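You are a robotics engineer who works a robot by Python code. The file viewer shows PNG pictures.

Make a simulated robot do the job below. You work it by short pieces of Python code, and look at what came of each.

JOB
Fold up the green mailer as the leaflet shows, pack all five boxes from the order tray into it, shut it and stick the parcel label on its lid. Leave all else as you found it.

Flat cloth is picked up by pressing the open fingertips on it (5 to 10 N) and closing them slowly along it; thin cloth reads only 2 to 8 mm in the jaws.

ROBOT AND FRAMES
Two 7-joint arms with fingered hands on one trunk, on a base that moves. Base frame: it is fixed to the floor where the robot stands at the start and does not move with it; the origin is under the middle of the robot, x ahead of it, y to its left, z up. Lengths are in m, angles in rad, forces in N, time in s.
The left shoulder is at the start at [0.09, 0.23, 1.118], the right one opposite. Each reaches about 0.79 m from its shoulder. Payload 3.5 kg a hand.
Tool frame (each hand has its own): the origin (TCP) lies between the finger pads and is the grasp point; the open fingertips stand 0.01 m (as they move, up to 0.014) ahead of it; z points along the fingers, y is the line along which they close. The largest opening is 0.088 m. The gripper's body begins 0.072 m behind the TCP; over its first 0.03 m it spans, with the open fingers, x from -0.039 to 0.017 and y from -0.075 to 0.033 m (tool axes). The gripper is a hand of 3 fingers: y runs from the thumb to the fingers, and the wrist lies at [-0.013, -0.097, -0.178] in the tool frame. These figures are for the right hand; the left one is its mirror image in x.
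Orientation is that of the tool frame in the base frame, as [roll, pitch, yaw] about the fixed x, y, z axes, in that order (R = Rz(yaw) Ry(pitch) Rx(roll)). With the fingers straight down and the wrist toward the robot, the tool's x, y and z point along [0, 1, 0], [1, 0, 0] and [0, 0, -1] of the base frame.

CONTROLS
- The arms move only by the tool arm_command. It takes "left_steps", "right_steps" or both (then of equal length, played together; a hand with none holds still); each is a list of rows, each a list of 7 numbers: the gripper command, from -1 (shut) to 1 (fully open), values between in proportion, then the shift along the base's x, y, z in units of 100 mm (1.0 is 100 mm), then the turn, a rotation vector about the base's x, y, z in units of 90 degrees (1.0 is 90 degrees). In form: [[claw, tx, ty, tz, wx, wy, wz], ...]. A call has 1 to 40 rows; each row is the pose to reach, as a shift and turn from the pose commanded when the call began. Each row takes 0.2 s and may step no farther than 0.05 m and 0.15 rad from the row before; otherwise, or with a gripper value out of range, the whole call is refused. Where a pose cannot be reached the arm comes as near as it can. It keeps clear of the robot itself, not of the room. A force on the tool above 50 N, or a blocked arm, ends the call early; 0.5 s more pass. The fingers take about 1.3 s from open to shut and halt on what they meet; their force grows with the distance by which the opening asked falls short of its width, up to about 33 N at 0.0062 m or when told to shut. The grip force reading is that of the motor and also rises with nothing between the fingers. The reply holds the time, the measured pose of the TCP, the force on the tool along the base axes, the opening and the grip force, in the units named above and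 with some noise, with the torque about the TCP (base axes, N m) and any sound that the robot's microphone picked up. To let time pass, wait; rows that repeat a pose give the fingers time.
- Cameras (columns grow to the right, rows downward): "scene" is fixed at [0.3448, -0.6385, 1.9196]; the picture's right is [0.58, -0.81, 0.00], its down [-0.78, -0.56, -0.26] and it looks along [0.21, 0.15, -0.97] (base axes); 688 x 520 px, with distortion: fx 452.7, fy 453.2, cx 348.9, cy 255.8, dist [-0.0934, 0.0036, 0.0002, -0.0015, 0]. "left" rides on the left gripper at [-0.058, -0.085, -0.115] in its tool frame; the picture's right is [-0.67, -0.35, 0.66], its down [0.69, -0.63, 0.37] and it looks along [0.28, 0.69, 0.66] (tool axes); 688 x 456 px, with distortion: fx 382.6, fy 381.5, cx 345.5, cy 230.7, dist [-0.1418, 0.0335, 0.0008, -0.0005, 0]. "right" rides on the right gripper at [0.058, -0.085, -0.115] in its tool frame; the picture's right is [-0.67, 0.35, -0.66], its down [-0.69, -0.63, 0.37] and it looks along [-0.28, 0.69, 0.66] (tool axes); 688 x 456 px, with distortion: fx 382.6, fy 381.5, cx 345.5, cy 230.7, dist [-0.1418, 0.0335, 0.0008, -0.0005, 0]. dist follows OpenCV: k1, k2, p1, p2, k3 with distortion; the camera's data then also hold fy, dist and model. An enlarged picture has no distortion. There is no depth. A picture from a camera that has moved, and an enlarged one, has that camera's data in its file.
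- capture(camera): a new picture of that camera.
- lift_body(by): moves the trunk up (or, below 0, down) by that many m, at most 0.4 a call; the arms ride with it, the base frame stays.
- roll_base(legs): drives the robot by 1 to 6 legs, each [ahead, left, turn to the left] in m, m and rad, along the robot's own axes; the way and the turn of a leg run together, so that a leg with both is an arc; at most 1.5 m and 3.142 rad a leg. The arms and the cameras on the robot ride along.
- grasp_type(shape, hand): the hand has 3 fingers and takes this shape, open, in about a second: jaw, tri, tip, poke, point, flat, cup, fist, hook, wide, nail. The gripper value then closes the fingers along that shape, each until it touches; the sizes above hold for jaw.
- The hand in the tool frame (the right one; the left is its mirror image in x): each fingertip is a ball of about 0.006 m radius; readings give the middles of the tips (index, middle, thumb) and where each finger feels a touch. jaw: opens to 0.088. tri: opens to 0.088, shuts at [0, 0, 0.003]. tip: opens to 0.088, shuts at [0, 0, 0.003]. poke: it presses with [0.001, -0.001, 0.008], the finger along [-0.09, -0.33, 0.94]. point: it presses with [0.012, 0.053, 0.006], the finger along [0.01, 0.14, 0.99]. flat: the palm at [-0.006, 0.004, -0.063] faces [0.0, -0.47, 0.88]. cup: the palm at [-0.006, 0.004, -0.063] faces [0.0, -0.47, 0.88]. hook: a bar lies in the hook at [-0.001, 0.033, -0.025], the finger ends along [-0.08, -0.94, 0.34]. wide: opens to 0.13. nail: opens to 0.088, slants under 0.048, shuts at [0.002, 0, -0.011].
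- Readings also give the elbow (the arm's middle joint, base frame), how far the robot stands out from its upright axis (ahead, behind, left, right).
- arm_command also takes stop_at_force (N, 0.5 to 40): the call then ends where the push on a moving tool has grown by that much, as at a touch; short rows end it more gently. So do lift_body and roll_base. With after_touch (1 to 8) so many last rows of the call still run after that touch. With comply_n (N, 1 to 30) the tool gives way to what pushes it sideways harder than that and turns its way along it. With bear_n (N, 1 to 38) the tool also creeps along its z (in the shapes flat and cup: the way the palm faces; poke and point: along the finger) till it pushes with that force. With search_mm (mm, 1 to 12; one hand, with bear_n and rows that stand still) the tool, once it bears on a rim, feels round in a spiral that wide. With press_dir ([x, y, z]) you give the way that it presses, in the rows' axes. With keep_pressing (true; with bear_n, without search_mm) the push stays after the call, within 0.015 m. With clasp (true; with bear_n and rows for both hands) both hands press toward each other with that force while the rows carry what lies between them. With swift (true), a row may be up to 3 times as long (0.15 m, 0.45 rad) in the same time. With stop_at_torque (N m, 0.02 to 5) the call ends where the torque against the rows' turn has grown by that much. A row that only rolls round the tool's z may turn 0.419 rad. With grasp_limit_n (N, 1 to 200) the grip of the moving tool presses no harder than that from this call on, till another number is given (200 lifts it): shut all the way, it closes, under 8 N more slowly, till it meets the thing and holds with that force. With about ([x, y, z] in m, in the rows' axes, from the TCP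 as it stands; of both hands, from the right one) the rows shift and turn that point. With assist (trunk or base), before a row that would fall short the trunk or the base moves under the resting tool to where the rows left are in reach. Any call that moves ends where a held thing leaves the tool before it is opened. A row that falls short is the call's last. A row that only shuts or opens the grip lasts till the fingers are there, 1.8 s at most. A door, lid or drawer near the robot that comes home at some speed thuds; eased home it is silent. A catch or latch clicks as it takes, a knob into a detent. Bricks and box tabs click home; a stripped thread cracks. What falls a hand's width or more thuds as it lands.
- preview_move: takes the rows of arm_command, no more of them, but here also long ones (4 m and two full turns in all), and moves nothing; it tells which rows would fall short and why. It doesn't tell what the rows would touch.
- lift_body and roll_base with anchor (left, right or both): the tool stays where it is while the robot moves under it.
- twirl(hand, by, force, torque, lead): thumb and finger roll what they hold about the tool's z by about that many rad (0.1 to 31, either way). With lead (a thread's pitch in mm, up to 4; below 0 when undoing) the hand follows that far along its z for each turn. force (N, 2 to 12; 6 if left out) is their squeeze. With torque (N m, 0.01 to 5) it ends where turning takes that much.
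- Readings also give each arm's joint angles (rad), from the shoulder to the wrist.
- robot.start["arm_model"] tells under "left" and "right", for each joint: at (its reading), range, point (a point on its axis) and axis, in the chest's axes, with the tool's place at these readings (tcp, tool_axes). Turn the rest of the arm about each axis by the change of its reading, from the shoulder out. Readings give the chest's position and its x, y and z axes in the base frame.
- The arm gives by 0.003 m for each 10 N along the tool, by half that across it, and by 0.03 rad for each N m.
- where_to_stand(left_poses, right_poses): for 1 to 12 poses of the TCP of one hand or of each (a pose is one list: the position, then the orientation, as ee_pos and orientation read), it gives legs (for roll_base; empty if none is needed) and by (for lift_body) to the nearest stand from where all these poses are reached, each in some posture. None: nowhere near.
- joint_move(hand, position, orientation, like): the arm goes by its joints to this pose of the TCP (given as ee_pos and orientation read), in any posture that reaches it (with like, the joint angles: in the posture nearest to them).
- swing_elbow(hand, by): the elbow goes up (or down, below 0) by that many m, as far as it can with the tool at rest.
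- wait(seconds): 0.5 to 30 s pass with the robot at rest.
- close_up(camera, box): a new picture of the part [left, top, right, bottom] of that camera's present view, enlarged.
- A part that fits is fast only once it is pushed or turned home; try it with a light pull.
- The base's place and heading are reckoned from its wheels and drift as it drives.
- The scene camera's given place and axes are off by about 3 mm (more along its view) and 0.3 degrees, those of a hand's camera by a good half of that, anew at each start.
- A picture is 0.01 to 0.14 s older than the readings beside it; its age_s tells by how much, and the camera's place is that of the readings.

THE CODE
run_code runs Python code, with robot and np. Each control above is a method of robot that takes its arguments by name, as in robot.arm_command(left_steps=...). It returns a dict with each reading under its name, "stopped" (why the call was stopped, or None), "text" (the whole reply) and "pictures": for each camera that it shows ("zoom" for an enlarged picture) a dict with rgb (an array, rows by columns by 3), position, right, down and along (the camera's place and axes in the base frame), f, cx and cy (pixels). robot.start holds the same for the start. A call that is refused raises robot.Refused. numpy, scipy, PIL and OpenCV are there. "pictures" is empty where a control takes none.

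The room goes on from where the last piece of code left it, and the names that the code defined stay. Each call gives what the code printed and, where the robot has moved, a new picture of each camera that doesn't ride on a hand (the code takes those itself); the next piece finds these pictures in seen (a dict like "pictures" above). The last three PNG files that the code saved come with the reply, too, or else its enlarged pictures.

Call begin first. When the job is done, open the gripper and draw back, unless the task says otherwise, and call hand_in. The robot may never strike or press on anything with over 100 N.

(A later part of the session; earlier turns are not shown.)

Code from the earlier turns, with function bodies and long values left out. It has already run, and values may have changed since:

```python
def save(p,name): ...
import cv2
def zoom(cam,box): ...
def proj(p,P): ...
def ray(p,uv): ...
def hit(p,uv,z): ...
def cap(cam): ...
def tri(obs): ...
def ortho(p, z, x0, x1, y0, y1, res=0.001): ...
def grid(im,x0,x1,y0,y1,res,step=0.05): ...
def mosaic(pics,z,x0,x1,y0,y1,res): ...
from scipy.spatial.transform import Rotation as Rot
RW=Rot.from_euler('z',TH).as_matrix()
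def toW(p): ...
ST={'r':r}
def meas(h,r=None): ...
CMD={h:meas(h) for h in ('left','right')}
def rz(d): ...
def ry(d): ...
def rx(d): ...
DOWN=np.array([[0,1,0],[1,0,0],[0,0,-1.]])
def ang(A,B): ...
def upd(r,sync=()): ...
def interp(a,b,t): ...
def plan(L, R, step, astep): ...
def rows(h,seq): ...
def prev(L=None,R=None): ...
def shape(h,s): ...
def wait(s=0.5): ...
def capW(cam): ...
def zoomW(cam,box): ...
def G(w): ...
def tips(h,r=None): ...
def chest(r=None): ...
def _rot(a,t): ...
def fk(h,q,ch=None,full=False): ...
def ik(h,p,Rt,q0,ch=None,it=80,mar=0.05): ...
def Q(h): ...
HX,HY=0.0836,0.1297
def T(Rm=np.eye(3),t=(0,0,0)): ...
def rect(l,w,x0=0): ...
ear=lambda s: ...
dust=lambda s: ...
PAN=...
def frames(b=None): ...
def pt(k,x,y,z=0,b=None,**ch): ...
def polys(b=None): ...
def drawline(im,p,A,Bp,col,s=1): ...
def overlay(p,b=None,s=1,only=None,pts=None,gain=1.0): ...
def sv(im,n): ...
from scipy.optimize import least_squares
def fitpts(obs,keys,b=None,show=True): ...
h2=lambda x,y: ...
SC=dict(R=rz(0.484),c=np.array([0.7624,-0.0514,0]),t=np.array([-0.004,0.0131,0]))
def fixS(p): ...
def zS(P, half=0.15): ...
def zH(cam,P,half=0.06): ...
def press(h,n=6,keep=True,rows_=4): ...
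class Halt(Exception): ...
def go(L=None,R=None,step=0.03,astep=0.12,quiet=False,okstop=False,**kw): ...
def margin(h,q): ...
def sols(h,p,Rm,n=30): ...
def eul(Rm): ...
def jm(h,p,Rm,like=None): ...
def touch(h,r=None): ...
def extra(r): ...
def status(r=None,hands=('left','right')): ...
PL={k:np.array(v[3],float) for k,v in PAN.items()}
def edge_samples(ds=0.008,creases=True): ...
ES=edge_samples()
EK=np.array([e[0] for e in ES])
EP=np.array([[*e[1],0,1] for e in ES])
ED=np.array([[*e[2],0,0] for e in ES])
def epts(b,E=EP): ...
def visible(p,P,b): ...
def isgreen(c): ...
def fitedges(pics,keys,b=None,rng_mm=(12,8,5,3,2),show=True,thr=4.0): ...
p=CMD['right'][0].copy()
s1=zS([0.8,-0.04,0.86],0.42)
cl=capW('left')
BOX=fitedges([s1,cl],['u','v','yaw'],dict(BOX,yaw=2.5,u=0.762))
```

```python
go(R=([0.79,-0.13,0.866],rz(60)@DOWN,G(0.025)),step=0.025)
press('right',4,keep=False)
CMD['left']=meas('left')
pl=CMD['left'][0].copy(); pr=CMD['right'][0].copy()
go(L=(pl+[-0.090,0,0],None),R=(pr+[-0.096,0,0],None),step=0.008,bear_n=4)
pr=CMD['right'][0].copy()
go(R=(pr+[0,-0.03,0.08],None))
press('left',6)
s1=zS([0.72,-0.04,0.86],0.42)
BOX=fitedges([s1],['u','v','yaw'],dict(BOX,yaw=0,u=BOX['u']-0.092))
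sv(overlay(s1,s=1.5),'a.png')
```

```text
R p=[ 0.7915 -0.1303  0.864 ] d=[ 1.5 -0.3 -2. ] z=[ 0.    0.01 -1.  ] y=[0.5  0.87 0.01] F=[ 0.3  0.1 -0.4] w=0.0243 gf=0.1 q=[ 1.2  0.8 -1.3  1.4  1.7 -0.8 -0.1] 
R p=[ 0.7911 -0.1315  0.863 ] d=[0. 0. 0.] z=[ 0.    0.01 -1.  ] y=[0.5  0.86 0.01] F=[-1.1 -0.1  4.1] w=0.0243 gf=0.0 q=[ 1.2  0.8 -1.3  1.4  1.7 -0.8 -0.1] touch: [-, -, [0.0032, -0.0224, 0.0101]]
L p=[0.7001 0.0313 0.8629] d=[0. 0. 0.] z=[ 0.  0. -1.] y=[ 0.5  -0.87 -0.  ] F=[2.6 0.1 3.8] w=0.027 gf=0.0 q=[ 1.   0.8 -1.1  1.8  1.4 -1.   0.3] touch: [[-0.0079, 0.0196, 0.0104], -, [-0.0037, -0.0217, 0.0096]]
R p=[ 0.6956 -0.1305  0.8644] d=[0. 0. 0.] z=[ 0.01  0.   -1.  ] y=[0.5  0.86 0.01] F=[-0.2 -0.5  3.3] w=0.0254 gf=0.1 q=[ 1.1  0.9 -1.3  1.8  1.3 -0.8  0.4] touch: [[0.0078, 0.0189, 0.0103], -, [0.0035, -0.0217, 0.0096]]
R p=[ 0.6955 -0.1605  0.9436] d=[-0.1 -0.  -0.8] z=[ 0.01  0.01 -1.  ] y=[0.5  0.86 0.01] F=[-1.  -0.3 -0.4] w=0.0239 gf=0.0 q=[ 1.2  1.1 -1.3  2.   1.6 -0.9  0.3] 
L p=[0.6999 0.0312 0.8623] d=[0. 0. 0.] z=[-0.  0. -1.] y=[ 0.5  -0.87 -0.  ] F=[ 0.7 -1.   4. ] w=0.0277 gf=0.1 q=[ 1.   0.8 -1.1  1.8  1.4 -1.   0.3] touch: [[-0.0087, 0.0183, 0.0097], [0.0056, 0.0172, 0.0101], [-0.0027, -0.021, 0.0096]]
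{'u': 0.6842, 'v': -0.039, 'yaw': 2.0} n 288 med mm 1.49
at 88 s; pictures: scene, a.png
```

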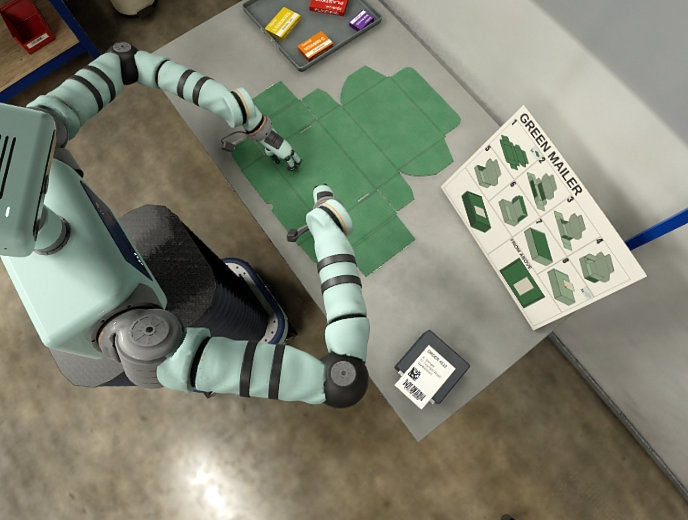

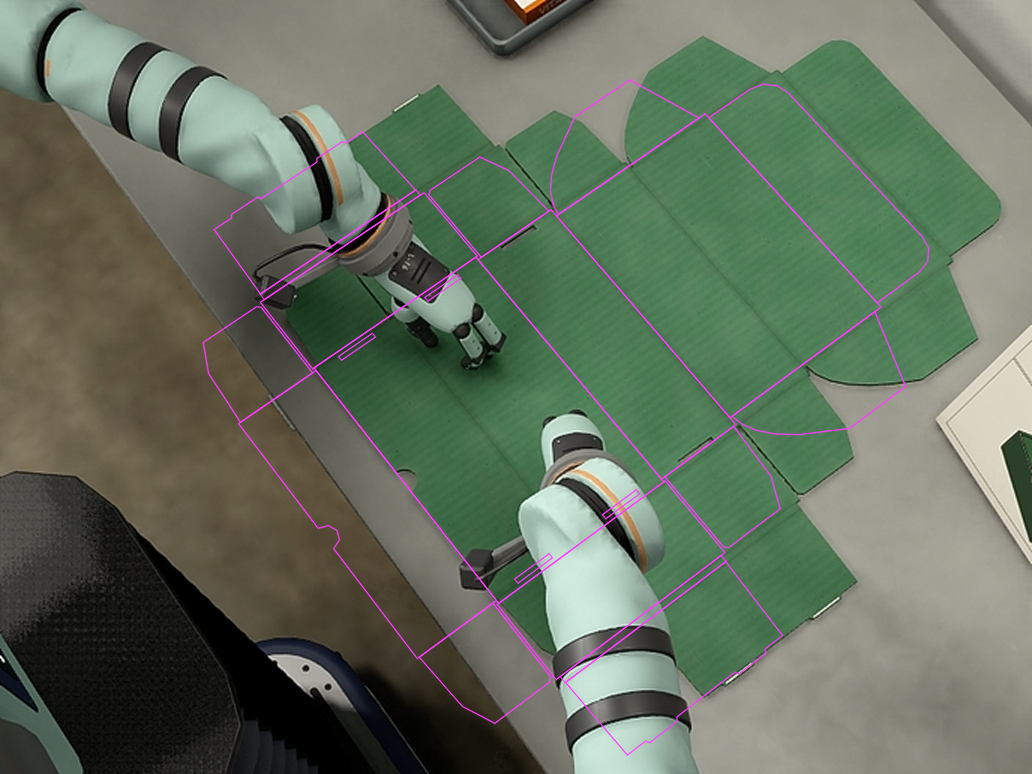

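```python
BOX=dict(BOX,u=0.7635,v=-0.0379,yaw=2.2)
BOX=fitedges([s1],['u','v','yaw'])
def tcp_for(Rm,off,target): return np.array(target)-Rm@np.array(off)
pl=CMD['left'][0].copy()
go(L=(pl+[0,0.02,0.07],None))
RL=rz(-25)@ry(12)@DOWN; RR=rz(25)@ry(12)@DOWN
offL=[0.002,0.0185,0.003]; offR=[-0.002,0.0185,0.003]
tl=pt('B',0.102,0.236); tr=pt('B',0.102,-0.236); print(tl,tr)
go(L=(tcp_for(RL,offL,[*tl[:2],0.92]),RL),R=(tcp_for(RR,offR,[*tr[:2],0.92]),RR))
go(L=(tcp_for(RL,offL,[*tl[:2],0.868]),RL),R=(tcp_for(RR,offR,[*tr[:2],0.868]),RR),step=0.02)
for h,k in(('left','L'),('right','R')):
    p=CMD[h][0].copy(); go(**{k:(p+[0,0,-0.02],None)},step=0.002,stop_at_force=2); print(tips(h))
sv(overlay(zS([0.8,-0.04,0.86],0.42),s=1.5),'a.png')
```

```text
{'u': 0.7619, 'v': -0.0392, 'yaw': 1.5} n 663 med mm 1.22
L p=[0.6978 0.0518 0.9304] d=[-2.1  0.6 -1.9] z=[-0.    0.01 -1.  ] y=[ 0.5  -0.87 -0.01] F=[-0.2  0.2 -0.1] w=0.0235 gf=0.1 q=[ 1.1  1.  -1.   1.9  1.5 -1.1  0.4] 
[0.8577 0.1994 0.853 ] [ 0.8699 -0.2725  0.853 ]
L p=[0.8394 0.2059 0.9246] d=[-1.6  0.9 -2.2] z=[-0.19  0.09 -0.98] y=[ 0.88 -0.42 -0.21] F=[ 0.4  0.3 -0.2] w=0.0235 gf=0.1 q=[ 1.2  0.9 -1.1  1.2  1.7 -1.3  0.5] 
R p=[ 0.8532 -0.2787  0.9247] d=[-0.  -0.6 -2.1] z=[-0.2  -0.08 -0.98] y=[ 0.89  0.41 -0.21] F=[-0.9  0.5  0.6] w=0.0238 gf=0.0 q=[ 1.3  0.9 -1.3  1.2  1.8 -1.1  0.4] 
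L p=[0.8392 0.2065 0.8715] d=[-1.8  1.6 -3.3] z=[-0.19  0.09 -0.98] y=[ 0.88 -0.42 -0.21] F=[-0.6  0.8  0. ] w=0.0235 gf=0.0 q=[ 1.1  0.9 -1.1  1.2  1.6 -1.2  0.4] 
R p=[ 0.8523 -0.2773  0.8715] d=[-1.   0.7 -3.3] z=[-0.2  -0.08 -0.98] y=[ 0.88  0.42 -0.21] F=[-0.6  0.5 -1.3] w=0.0238 gf=0.1 q=[ 1.3  0.8 -1.3  1.1  1.7 -1.   0.4] 
  >> stopped in row 6 (left hand): the force on the tool changed by as much as was asked; the commanded pose now lies on the row's line, as far along as the tool got
L p=[0.8409 0.2051 0.8641] d=[0. 0. 0.] z=[-0.19  0.09 -0.98] y=[ 0.88 -0.42 -0.21] F=[-0.1  1.1 -0.4] w=0.0235 gf=0.0 q=[ 1.1  0.8 -1.1  1.2  1.6 -1.1  0.4] 
[[0.8537 0.1934 0.8562]
 [0.8595 0.2061 0.8581]
 [0.8225 0.214  0.8654]]
  >> stopped in row 6 (right hand): the force on the tool changed by as much as was asked; the commanded pose now lies on the row's line, as far along as the tool got
R p=[ 0.8531 -0.2777  0.863 ] d=[0. 0. 0.] z=[-0.2  -0.08 -0.98] y=[ 0.88  0.42 -0.21] F=[-0.6 -0.2  1.6] w=0.0238 gf=0.1 q=[ 1.3  0.8 -1.3  1.1  1.7 -1.   0.4] touch: [[0.0076, 0.0184, 0.0094], -, -]
[[ 0.866  -0.2657  0.8566]
 [ 0.873  -0.2779  0.8564]
 [ 0.8351 -0.2857  0.8644]]
at 96 s; pictures: scene, a.png
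```

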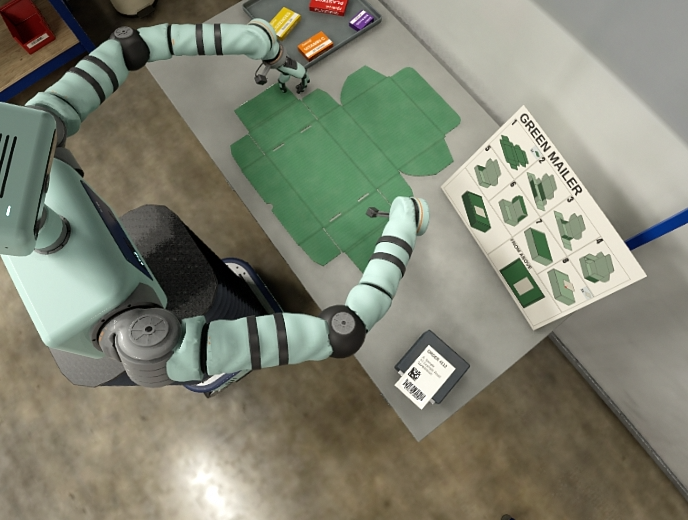

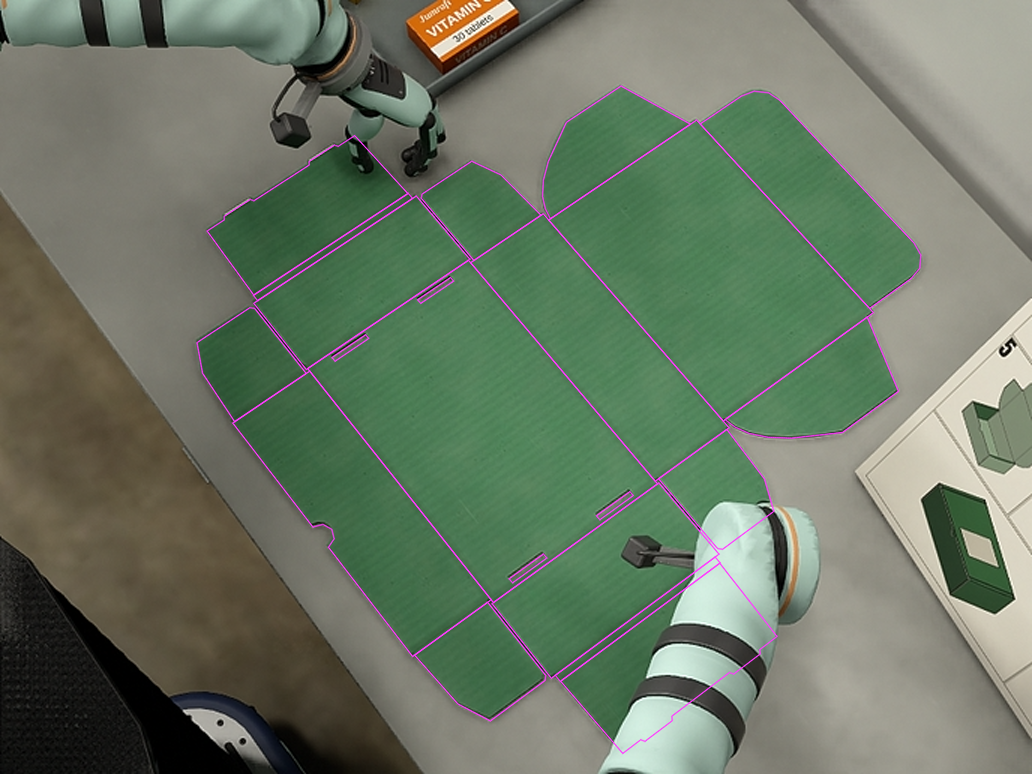

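```python
pl=CMD['left'][0].copy(); pr=CMD['right'][0].copy()
go(L=(pl+[-0.098,0,0],None),R=(pr+[-0.110,0,0],None),step=0.006,bear_n=2)
s1=zS([0.72,-0.04,0.86],0.42)
b=fitedges([s1],['u','v','yaw'],dict(BOX,yaw=0,u=0.672))
sv(overlay(s1,b,s=1.5),'a.png')
```

```text
L p=[0.7423 0.2061 0.8646] d=[0. 0. 0.] z=[-0.19  0.09 -0.98] y=[ 0.89 -0.42 -0.21] F=[-0.3 -0.3  1.5] w=0.0242 gf=0.0 q=[ 1.   1.1 -1.1  1.7  1.5 -1.1  0.7] touch: [[-0.0055, 0.0177, 0.0081], -, -]
R p=[ 0.7428 -0.2785  0.8632] d=[0. 0. 0.] z=[-0.19 -0.08 -0.98] y=[ 0.89  0.41 -0.21] F=[0.5 0.8 2.5] w=0.0239 gf=0.0 q=[ 1.2  1.1 -1.4  1.7  1.4 -1.   0.8] touch: [[0.0059, 0.0162, 0.0081], -, -]
{'u': 0.6705, 'v': -0.0373, 'yaw': -0.2} n 705 med mm 1.21
at 100 s; pictures: scene, a.png
```

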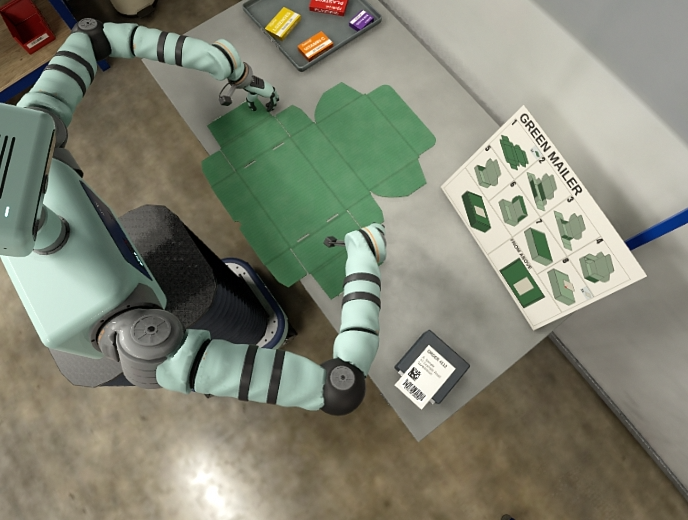

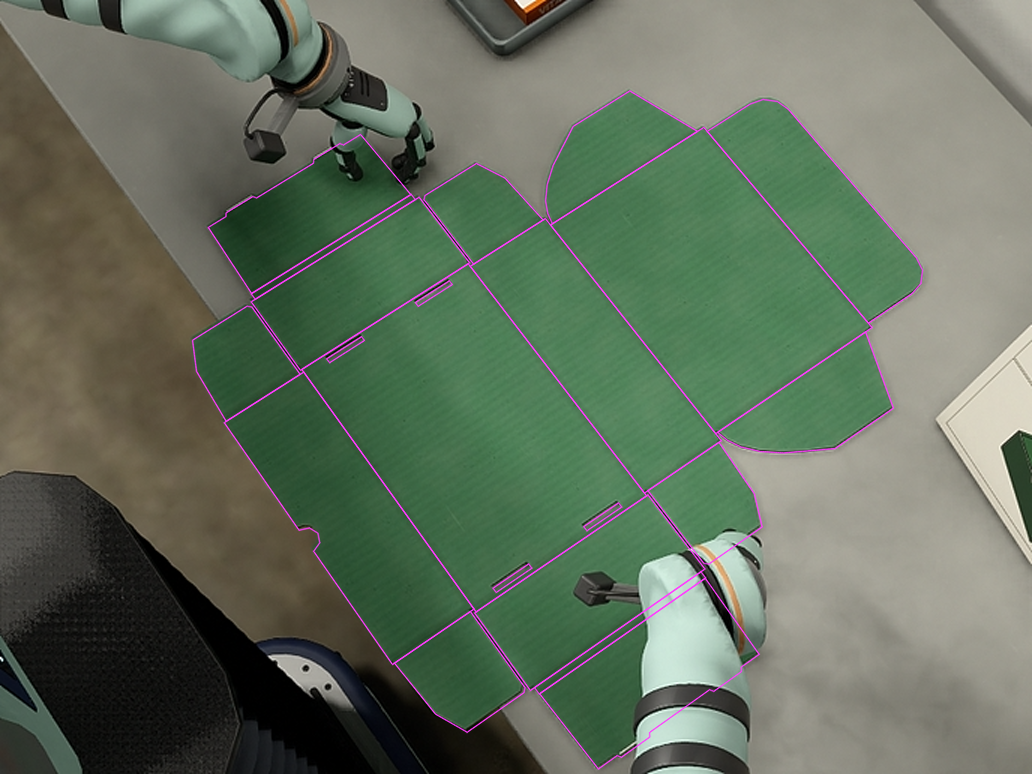

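```python
BOX=b
pl=CMD['left'][0].copy(); pr=CMD['right'][0].copy()
go(L=(pl+[0.008,0,0.06],None),R=(pr+[0.008,0,0.08],None))
shape('right','nail')
go(L=([0.672,0.005,0.90],rz(-75)@DOWN,G(0.025)),R=([0.58,-0.22,0.95],rz(25)@DOWN,G(0.046)))
go(L=([0.672,0.005,0.866],None),step=0.02); press('left',9)
print(ST['r']['right_fingertips'])
TH_OFF=np.array(ST['r']['right_fingertips'][2])
def fpose(phi,r_=0.066,y=0.085,z=-0.009,yaw=25):
    t=np.interp(phi,[0,90,140],[35,0,-15]); Rm=ry(-t)@rz(yaw)@DOWN
    return (tcp_for(Rm,TH_OFF,pt('F',r_,y,z,F=phi)),Rm)
print(fpose(0))
prev(R=[fpose(0,0.10,z=0.05),fpose(0,0.10,z=-0.014),fpose(0,z=-0.014),fpose(45),fpose(90),fpose(135)])
```

```text
L p=[0.7494 0.2059 0.9237] d=[-0.9 -0.2 -0.9] z=[-0.19  0.09 -0.98] y=[ 0.89 -0.42 -0.21] F=[-0.4  1.1  0.4] w=0.0232 gf=0.0 q=[ 1.1  1.2 -1.1  1.7  1.6 -1.2  0.7] 
R p=[ 0.7498 -0.2767  0.9432] d=[-1.   1.8  0. ] z=[-0.19 -0.08 -0.98] y=[ 0.89  0.41 -0.21] F=[0.5 0.3 0.4] w=0.0238 gf=0.0 q=[ 1.3  1.2 -1.3  1.8  1.6 -1.1  0.8] 
right nail [[0.0008, 0.0489, 0.0023], [-0.0085, -0.0027, -0.0375], [0.0003, -0.05, 0.0019]] 0.0861
  >> right hand out of reach, approached as far as the arm can: row 8 (row 8: joint 4 at its end (1 is at the shoulder); short by 0.019 m and 0.017 rad)
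L p=[0.6711 0.0063 0.8988] d=[0. 0. 0.] z=[ 0.  0. -1.] y=[ 0.26 -0.97 -0.  ] F=[ 1.   0.  -0.7] w=0.0232 gf=0.0 q=[ 1.   0.8 -1.1  1.9  1.6 -1.1  0.1] 
R p=[ 0.5979 -0.2236  0.9478] d=[0. 0. 0.] z=[-0.03 -0.01 -1.  ] y=[ 0.9   0.43 -0.03] F=[-0.2 -0.1  0.6] w=0.0455 gf=0.0 q=[ 0.9  1.3 -1.   2.5  1.2 -1.3  1.5] 
Traceback (most recent call last):
  File "code27", line 6, in <module>
    go(L=([0.672,0.005,0.90],rz(-75)@DOWN,G(0.025)),R=([0.58,-0.22,0.95],rz(25)@DOWN,G(0.046)))
    ~~^^^^^^^^^^^^^^^^^^^^^^^^^^^^^^^^^^^^^^^^^^^^^^^^^^^^^^^^^^^^^^^^^^^^^^^^^^^^^^^^^^^^^^^^^
  File "code16", line 17, in go
    status(); raise Halt(str(r['stopped']))
              ^^^^^^^^^^^^^^^^^^^^^^^^^^^^^
Halt: None
at 104 s; pictures: scene
```

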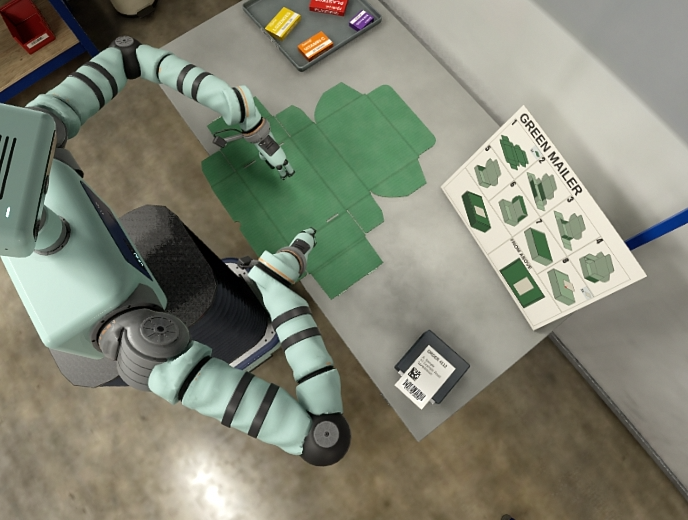

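```python
r=upd(robot.roll_base(legs=[[-0.09,0,0]]),sync=('left','right')); print(r['robot x, y, heading'])
go(L=([0.62,0.10,1.0],rz(-20)@DOWN,G(0.025)),R=([0.58,-0.20,1.0],rz(10)@DOWN,G(0.046))); wait(0.5)
cl=capW('left');cr=capW('right'); s1=zS([0.72,-0.04,0.86],0.42)
bs=fitedges([s1],['u','v','yaw']); bl=fitedges([cl],['u','v','yaw']); br=fitedges([cr],['u','v','yaw']); bh=fitedges([cl,cr],['u','v','yaw'])
sv(overlay(cl,bh,s=1.5),'a.png'); sv(overlay(cr,bh,s=1.5),'b.png')
```

```text
[0.1232, -0.0859, -0.301]
L p=[0.6198 0.1019 0.9998] d=[-0.2  1.9 -0.2] z=[ 0.  0. -1.] y=[ 0.94 -0.34  0.  ] F=[0.  0.3 0.2] w=0.0232 gf=0.0 q=[ 1.2  1.1 -1.   2.1  1.4 -1.5  1.4] 
R p=[ 0.5816 -0.1975  1.0001] d=[1.6 2.5 0.1] z=[-0.   -0.01 -1.  ] y=[ 0.98  0.18 -0.  ] F=[-0.1  0.2 -0.8] w=0.0464 gf=0.1 q=[ 1.2  1.2 -1.   2.3  1.4 -1.7  1.8] 
{'u': 0.6705, 'v': -0.0371, 'yaw': -0.1} n 728 med mm 1.2
{'u': 0.673, 'v': -0.0371, 'yaw': 0.6} n 436 med mm 1.09
{'u': 0.6701, 'v': -0.0316, 'yaw': 0.1} n 329 med mm 1.01
{'u': 0.6735, 'v': -0.0352, 'yaw': 0.3} n 722 med mm 1.22
at 109 s; pictures: scene, a.png, b.png
```

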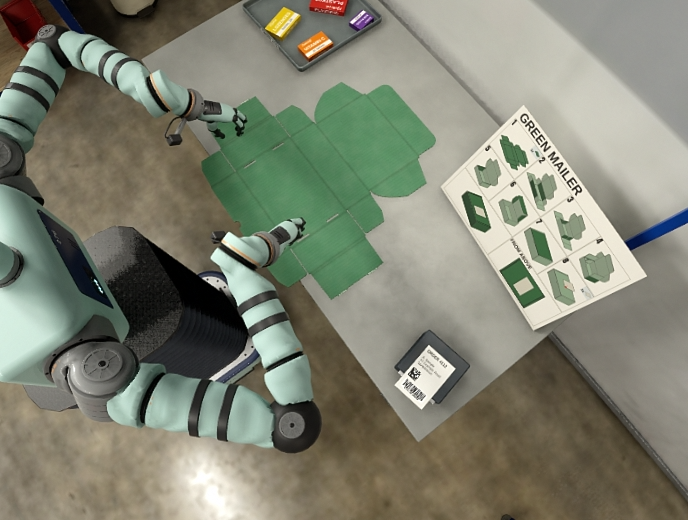

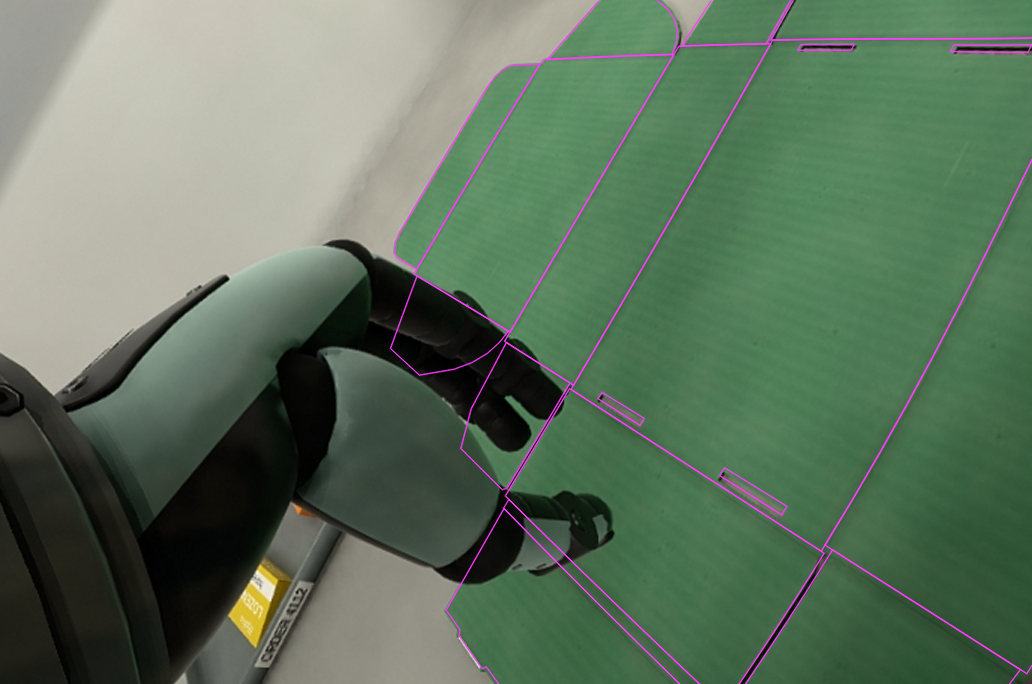

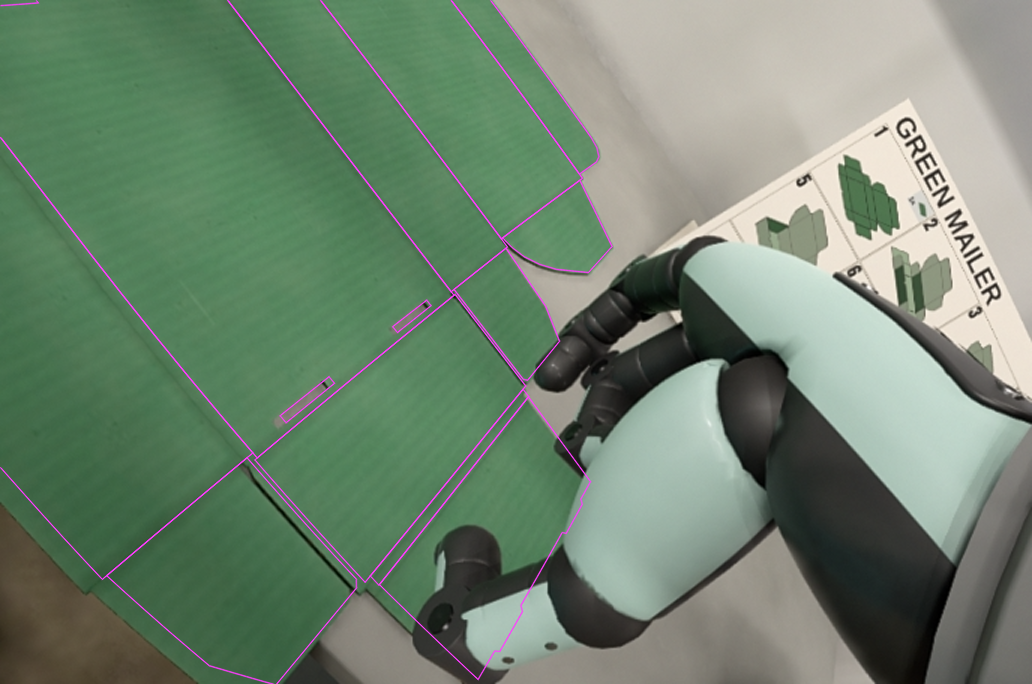

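```python
views=[('left',cl,meas('left')),('right',cr,meas('right'))]
for (pl_,yl),(pr_,yr) in [(([0.68,0.12,0.95],-55),([0.68,-0.19,0.95],55)),(([0.70,0.16,1.04],-85),([0.70,-0.23,1.04],85)),(([0.60,0.16,1.05],-30),([0.60,-0.23,1.05],30)),(([0.66,0.10,0.93],0),([0.66,-0.20,0.93],0))]:
    go(L=(pl_,rz(yl)@DOWN),R=(pr_,rz(yr)@DOWN),quiet=True); wait(0.5)
    for h in('left','right'): views.append((h,capW(h),meas(h)))
fits=[]
for h,p,m in views:
    print(h,end=' '); fits.append(fitedges([p],['u','v','z','yaw','roll','pitch'],bh,rng_mm=(8,5,3,3,2)))
```

```text
left {'u': 0.6731, 'v': -0.0373, 'z': 0.8541, 'yaw': 0.6, 'roll': 0.4, 'pitch': 0.2} n 437 med mm 0.89
right {'u': 0.6655, 'v': -0.0312, 'z': 0.8623, 'yaw': -0.1, 'roll': 0.0, 'pitch': 0.6} n 346 med mm 0.64
left {'u': 0.6714, 'v': -0.0324, 'z': 0.8558, 'yaw': -0.2, 'roll': -0.1, 'pitch': 0.6} n 342 med mm 0.9
right {'u': 0.669, 'v': -0.0374, 'z': 0.8545, 'yaw': 0.2, 'roll': 0.5, 'pitch': -0.5} n 324 med mm 0.85
left {'u': 0.6725, 'v': -0.0335, 'z': 0.8555, 'yaw': -0.0, 'roll': 0.1, 'pitch': -0.0} n 471 med mm 1.07
right {'u': 0.6712, 'v': -0.0434, 'z': 0.8583, 'yaw': 0.2, 'roll': 0.0, 'pitch': 0.3} n 379 med mm 0.85
left {'u': 0.6709, 'v': -0.0344, 'z': 0.8577, 'yaw': 0.2, 'roll': 0.2, 'pitch': 0.4} n 532 med mm 1.1
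right {'u': 0.6669, 'v': -0.0359, 'z': 0.8544, 'yaw': 0.5, 'roll': -0.4, 'pitch': -0.5} n 561 med mm 1.23
left {'u': 0.6728, 'v': -0.0372, 'z': 0.8487, 'yaw': 0.3, 'roll': 0.9, 'pitch': -0.3} n 210 med mm 0.73
right {'u': 0.6687, 'v': -0.0352, 'z': 0.8551, 'yaw': 0.2, 'roll': -0.8, 'pitch': -0.3} n 223 med mm 0.2
at 118 s; pictures: scene
```

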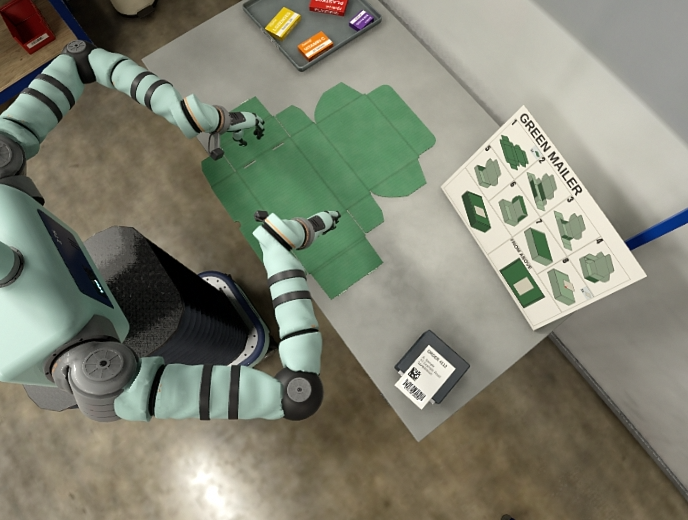

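```python
flat=dict(BOX,u=0,v=0,z=0,yaw=0,roll=0,pitch=0,**{k:0 for k in PAN}); P0=epts(flat); F0=frames(flat)
EH=np.array(['']*len(EP),dtype=object)
for k,(par,o,yw,poly) in PAN.items():
    Mi=np.linalg.inv(F0[k]); Pl=P0@Mi[:3,:3].T+Mi[:3,3]; ys=[y for x,y in poly if x==0]
    m=(np.abs(Pl[:,0])<0.0005)&(Pl[:,1]>min(ys)-0.001)&(Pl[:,1]<max(ys)+0.001)&((EK==k)|(EK==par))
    EH[m]=k
def assoc(p,b,rm,thr=5.0,skip=()):
    im=cv2.GaussianBlur(np.asarray(p['rgb']).astype(np.float32),(0,0),0.8)
    P=epts(b); Dv=epts(b,ED)
    d=P-p['position']; zc=d@p['along']; ok=(zc>0.03)&(np.linalg.norm(d,axis=1)<2*zc)
    ok&=np.array([(h=='' or abs(b[h])>30) and k not in skip for h,k in zip(EH,EK)])
    uv=proj(p,P); t=proj(p,P+Dv*0.001)-uv; tn=np.linalg.norm(t,axis=1); pxmm=p['f']*0.001/np.maximum(zc,0.03); ok&=tn>0.25*pxmm
    t/=np.maximum(tn,1e-9)[:,None]; nn=np.stack([-t[:,1],t[:,0]],-1)
    H_,W_=im.shape[:2]; ok&=(uv[:,0]>5)&(uv[:,0]<W_-6)&(uv[:,1]>5)&(uv[:,1]<H_-6)
    idx=np.where(ok)[0]; idx=idx[visible(p,P[idx],b)]; I=[];Tg=[]
    for i in idx:
        kk=int(max(3,rm*pxmm[i]))+3; s=np.arange(-kk,kk+1); xy=uv[i]+s[:,None]*nn[i]
        c=cv2.remap(im,xy[None,:,0].astype(np.float32),xy[None,:,1].astype(np.float32),cv2.INTER_LINEAR,borderMode=cv2.BORDER_REPLICATE)[0]
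        gn=c[:,1]-(c[:,0]+c[:,2])/2; g=np.zeros(len(s)); g[1:-1]=np.abs(gn[2:]-gn[:-2])*1.0+0.1*np.abs(c[2:,1]-c[:-2,1])
        gr=isgreen(c); val=np.zeros(len(s),bool); val[3:-3]=gr[:-6]|gr[6:]
        pk=np.zeros(len(s),bool); pk[1:-1]=(g[1:-1]>=g[:-2])&(g[1:-1]>=g[2:])
        sco=(np.minimum(g,14)*(1-0.3*np.abs(s)/kk)+0.02*g)*val*pk; j=np.argmax(sco)
        if sco[j]>thr:
            den=g[j-1]-2*g[j]+g[j+1]; o=0.5*(g[j-1]-g[j+1])/den if den<0 else 0
            I.append(i);Tg.append(xy[j]+o*nn[i])
    I=np.array(I,int); return (p,I,np.array(Tg).reshape(-1,2),nn[I],pxmm[I])
def fitedges(pics,keys,b=None,rng_mm=(12,8,5,3,2),show=True,thr=5.0,skip=()):
    b=dict(b or BOX); sc={k:(0.001 if k in('u','v','z') else 0.5) for k in keys}
    for rm in rng_mm:
        data=[d for d in (assoc(p,b,rm,thr,skip) for p in pics) if len(d[1])]
        def mk(x): return dict(b,**{k:b[k]+x[i]*sc[k] for i,k in enumerate(keys)})
        def res(x):
            Pn=epts(mk(x)); return np.concatenate([((proj(p,Pn[I])-Tg)*n_).sum(1)/px for p,I,Tg,n_,px in data]+[x*0.05])
        s=least_squares(res,np.zeros(len(keys)),loss='cauchy',f_scale=max(0.7,rm/4),max_nfev=15); b=mk(s.x)
    if show: print({k:round(float(b[k]),4 if k in('u','v','z') else 1) for k in keys},'n',len(s.fun),'med mm',round(float(np.median(np.abs(s.fun))),2))
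    return b
bs=fitedges([s1],['u','v','yaw'])
CC={'left':np.zeros(6),'right':np.zeros(6)}
def corr(p,x):
    q=dict(p); A=np.stack([p['right'],p['down'],p['along']],1); q['position']=p['position']+A@(x[:3]*0.001)
    A2=A@Rot.from_rotvec(np.radians(x[3:]*0.1)).as_matrix(); q['right'],q['down'],q['along']=A2.T; return q
b=dict(bh)
for rm in (8,5,3,3,2):
    data=[(h,p,assoc(corr(p,CC[h]),b,rm)) for h,p,m in views]
    def res(x):
        Pn=epts(dict(b,u=b['u']+x[12]*1e-3,v=b['v']+x[13]*1e-3,yaw=b['yaw']+x[14]*0.1)); o=[]
        for h,p,(_,I,Tg,n_,px) in data: o.append(((proj(corr(p,x[:6] if h=='left' else x[6:12]),Pn[I])-Tg)*n_).sum(1)/px)
        return np.concatenate(o+[x[:12]*0.6])
    s=least_squares(res,np.r_[CC['left'],CC['right'],0,0,0],loss='cauchy',f_scale=max(0.7,rm/4),max_nfev=20); x=s.x
    CC={'left':x[:6],'right':x[6:12]}; b=dict(b,u=b['u']+x[12]*1e-3,v=b['v']+x[13]*1e-3,yaw=b['yaw']+x[14]*0.1)
    print(np.round(x[:12],1),b['u'],b['v'],b['yaw'],np.median(np.abs(s.fun)))
for h,p,m in views: print(h,end=' '); fitedges([corr(p,CC[h])],['u','v','yaw'],b,rng_mm=(5,3,2))
```

```text
{'u': 0.6703, 'v': -0.0355, 'yaw': -0.2} n 309 med mm 0.33
[ 0.4 -0.4  2.4  0.7 -0.8  1.  -4.  -1.4  7.9 -1.   4.7  0.6] 0.6732920060536135 -0.03477755794858777 -0.09955592103628125 0.6137471423116941
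[ 0.6 -0.5  2.4  0.3 -0.9  0.5 -4.1 -1.4  8.7 -0.6  4.6  0.6] 0.6731593403044717 -0.03464757432166141 -0.08435620254740411 0.47371762918117716
[ 0.7 -0.6  2.4  0.3 -0.9  0.5 -4.3 -1.5  8.5 -0.7  4.7  0.7] 0.6729608606219429 -0.03455303526339173 -0.09471765552368762 0.46021972407101175
[ 0.6 -0.7  2.4  0.2 -0.7  0.3 -4.2 -1.5  8.4 -0.8  4.6  0.7] 0.6729083722452203 -0.03461086320850922 -0.09190204150195454 0.44994277313050157
[ 0.6 -0.7  2.4  0.2 -0.7  0.3 -4.1 -1.6  8.3 -0.8  4.4  0.7] 0.6728487123076715 -0.034599592217192526 -0.09503903313915701 0.43648452239496527
left {'u': 0.6727, 'v': -0.0325, 'yaw': -0.4} n 107 med mm 0.35
right {'u': 0.6728, 'v': -0.0344, 'yaw': -0.1} n 134 med mm 0.13
left {'u': 0.6721, 'v': -0.0336, 'yaw': -0.3} n 122 med mm 0.21
right {'u': 0.6729, 'v': -0.0325, 'yaw': -0.1} n 97 med mm 0.28
left {'u': 0.6727, 'v': -0.0348, 'yaw': -0.1} n 227 med mm 0.55
right {'u': 0.6728, 'v': -0.0352, 'yaw': -0.1} n 210 med mm 0.41
left {'u': 0.6733, 'v': -0.0343, 'yaw': -0.1} n 172 med mm 0.21
right {'u': 0.6727, 'v': -0.035, 'yaw': -0.1} n 174 med mm 0.26
left {'u': 0.671, 'v': -0.0367, 'yaw': 0.1} n 70 med mm 0.22
right {'u': 0.6746, 'v': -0.0348, 'yaw': -0.1} n 80 med mm 0.25
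at 118 s; pictures: none, as the robot has not moved
```

```python
BOX=b
SC['t']=SC['t']+np.array([b['u']-bs['u'],b['v']-bs['v'],0])
def capW(cam):
    p=toW(cap(cam)); return fixS(p) if cam=='scene' else corr(p,CC[cam])
def zH(cam,P,half=0.06):
    s=capW(cam); uv=proj(s,P)[0]; d=np.linalg.norm(np.array(P)-s['position']); hw=min(340,max(58,382*half/d)); hh=hw*0.66
    x=np.clip(uv[0],hw,688-hw);y=np.clip(uv[1],hh,456-hh)
    return corr(zoomW(cam,[x-hw,y-hh,x+hw,y+hh]),CC[cam])
go(L=([0.674,0.008,0.90],rz(-75)@DOWN,G(0.025)),R=([0.58,-0.17,0.93],rz(25)@DOWN,G(0.046)))
go(L=([0.674,0.008,0.866],None),step=0.02); press('left',9)
print(ST['r']['right_fingertips'])
TH_OFF=np.array(ST['r']['right_fingertips'][2])
def fpose(phi,r_=0.066,y=0.085,z=-0.009,yaw=25):
    t=np.interp(phi,[0,90,140],[35,0,-15]); Rm=ry(-t)@rz(yaw)@DOWN
    return (tcp_for(Rm,TH_OFF,pt('F',r_,y,z,F=phi)),Rm)
print(fpose(0))
prev(R=[fpose(0,0.095,z=0.04),fpose(0,0.095,z=-0.012),fpose(0,z=-0.012),fpose(45),fpose(90),fpose(135)])
```

```text
L p=[0.6743 0.0086 0.8984] d=[ 0.3  0.6 -1.6] z=[ 0. -0. -1.] y=[ 0.26 -0.97  0.  ] F=[-0.4  0.1  0.1] w=0.0232 gf=0.1 q=[ 1.2  0.7 -1.1  1.4  1.9 -1.1 -0.2] 
R p=[ 0.5807 -0.1686  0.9284] d=[ 0.7  1.4 -1.6] z=[ 0. -0. -1.] y=[ 0.91  0.42 -0.  ] F=[ 0.5  0.5 -0.2] w=0.0464 gf=0.1 q=[ 1.1  1.1 -1.2  2.2  1.1 -1.4  1.5] 
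L p=[0.6759 0.0082 0.8653] d=[ 1.9  0.2 -0.7] z=[ 0. -0. -1.] y=[ 0.26 -0.97  0.  ] F=[ 0.3 -0.1  0. ] w=0.0232 gf=0.1 q=[ 1.1  0.7 -1.1  1.4  1.8 -1.  -0.3] 
L p=[0.6755 0.0088 0.863 ] d=[0. 0. 0.] z=[ 0. -0. -1.] y=[ 0.25 -0.97  0.  ] F=[1.2 0.2 8.5] w=0.0266 gf=0.0 q=[ 1.1  0.6 -1.1  1.3  1.8 -1.  -0.3] touch: [[-0.009, 0.0175, 0.0097], -, [-0.0031, -0.0234, 0.0102]]
[[-0.0003, 0.0288, -0.011], [-0.0078, -0.003, -0.0397], [0.0005, -0.0298, -0.0113]]
(array([ 0.5519, -0.1072,  0.8504]), array([[-0.3462,  0.7424,  0.5736],
       [ 0.9063,  0.4226,  0.    ],
       [-0.2424,  0.5198, -0.8192]]))
every row is in reach
right fingertips at the last pose, as now bent (base frame): [[0.621, -0.296, 0.893], [0.597, -0.31, 0.927], [0.564, -0.304, 0.905]]
at 124 s; pictures: scene
```

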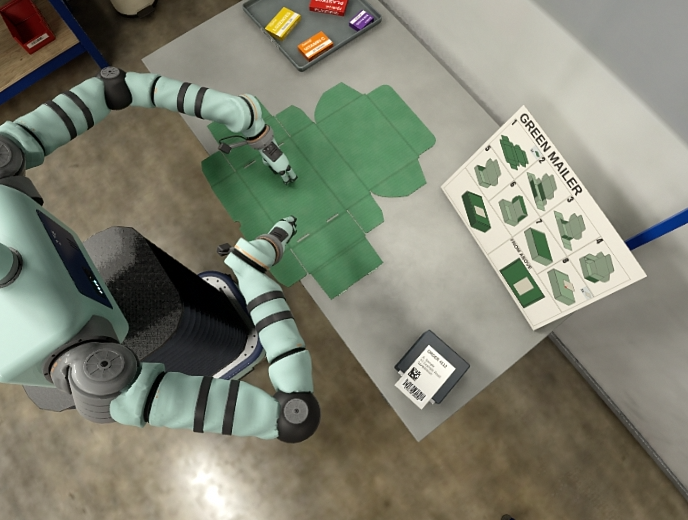

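```python
go(R=[fpose(0,0.095,z=0.04)],step=0.025)
go(R=[fpose(0,0.095,z=-0.012),fpose(0,z=-0.012)],step=0.012)
sv(overlay(capW('right'),s=1,pts=tips('right'),gain=1.2),'a.png')
go(R=[fpose(a) for a in range(0,16,5)],step=0.006)
go(R=[fpose(a) for a in range(20,46,5)],step=0.007)
sv(overlay(capW('right'),dict(BOX,F=45),s=1,pts=tips('right'),gain=1.2),'b.png')
sv(overlay(zS([0.62,-0.04,0.88],0.26),dict(BOX,F=45)),'c.png')
```

```text
R p=[ 0.5249 -0.1061  0.8992] d=[ 2.   1.  -0.2] z=[ 0.57 -0.   -0.82] y=[0.74 0.42 0.52] F=[ 0.3 -0.5  0.2] w=0.0464 gf=0.1 q=[ 0.8  0.7 -1.4  2.4  0.1 -1.8  1.8] 
R p=[ 0.5531 -0.1068  0.8475] d=[1.2 0.4 0.1] z=[ 0.57 -0.   -0.82] y=[0.74 0.42 0.52] F=[-1.9  0.4  0. ] w=0.0465 gf=0.0 q=[ 0.8  0.7 -1.5  2.1 -0.1 -1.6  1.9] touch: [-, -, [-0.0058, -0.0371, -0.0268]]
R p=[ 0.5525 -0.108   0.8641] d=[ 0.2 -0.8 -0.7] z=[ 0.49  0.   -0.87] y=[0.79 0.42 0.44] F=[-0.4  0.2 -3.3] w=0.0477 gf=0.0 q=[ 0.8  0.8 -1.4  2.2  0.1 -1.6  1.8] touch: [-, -, [-0.0006, -0.0262, -0.0138]]
R p=[ 0.5634 -0.1061  0.8886] d=[-2.   1.1 -2.1] z=[ 0.3   0.   -0.95] y=[0.86 0.42 0.28] F=[-2.1 -0.4 -4.8] w=0.047 gf=0.0 q=[ 0.9  0.8 -1.3  2.2  0.5 -1.6  1.7] touch: [-, -, [-0.0019, -0.0269, -0.0138]]
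at 131 s; pictures: scene, a.png, b.png, c.png
```

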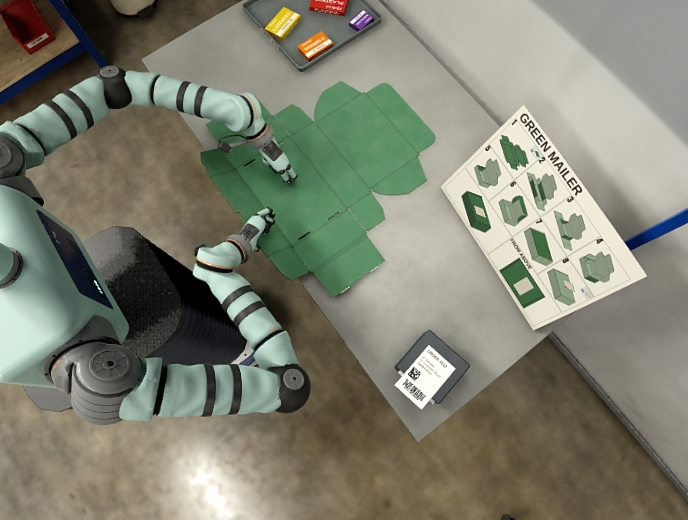

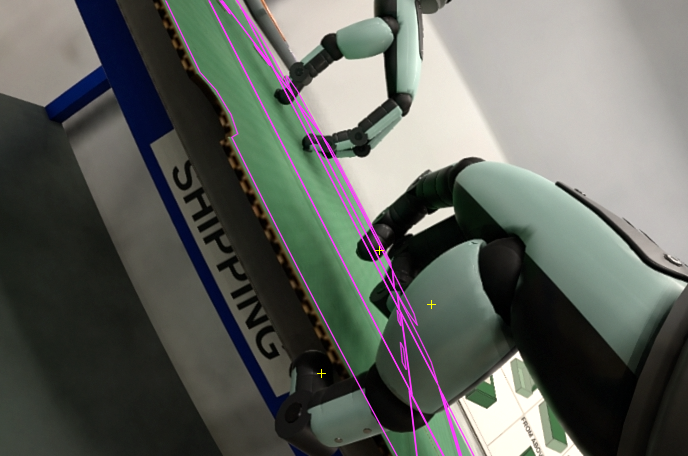

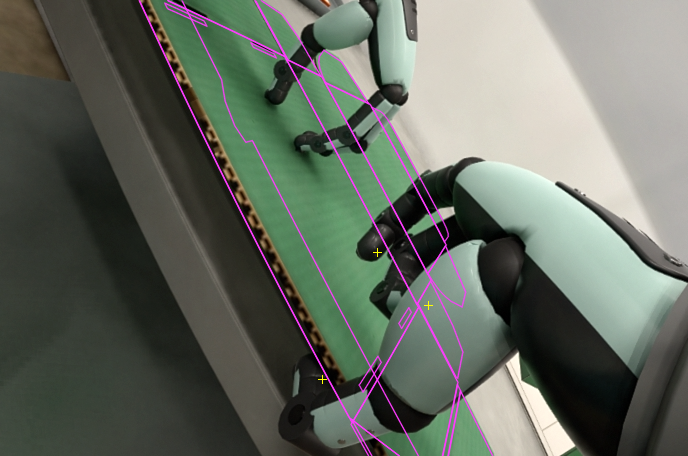

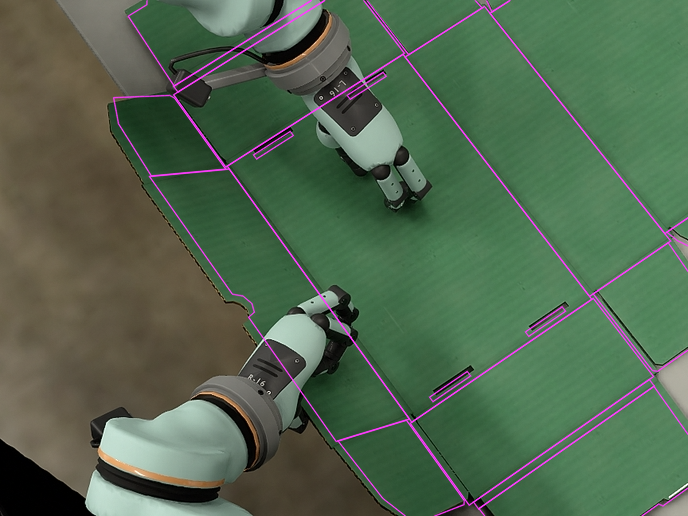

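```python
wait(0.5); status()
s1=zS([0.72,-0.04,0.86],0.42); cr=capW('right')
b=fitedges([s1,cr],['u','v','yaw','F','pitch','z','K'],dict(BOX,F=22,pitch=4,K=4,z=0.859))
sv(overlay(s1,b,s=1.5),'a.png'); sv(overlay(cr,b,s=1.5),'b.png')
```

```text
L p=[0.6762 0.0074 0.8669] d=[ 0.6 -1.4  3.9] z=[ 0.  0. -1.] y=[ 0.26 -0.97  0.  ] F=[ 2.8 -0.1 10.3] w=0.025 gf=0.1 q=[ 1.1  0.7 -1.1  1.4  1.8 -1.  -0.3] touch: [[-0.0072, 0.0185, 0.0098], -, [-0.0017, -0.0219, 0.0099]]
R p=[ 0.5636 -0.1062  0.8888] d=[-1.9  1.  -1.9] z=[ 0.3   0.   -0.95] y=[0.86 0.42 0.28] F=[-2.9 -2.3 -3.9] w=0.0467 gf=0.1 q=[ 0.9  0.8 -1.3  2.2  0.5 -1.6  1.7] touch: [-, -, [-0.0022, -0.0267, -0.0137]]
{'u': 0.6762, 'v': -0.0333, 'yaw': 0.7, 'F': 31.8, 'pitch': 2.0, 'z': 0.8549, 'K': 2.2} n 424 med mm 0.39
at 131 s; pictures: scene, a.png, b.png
```

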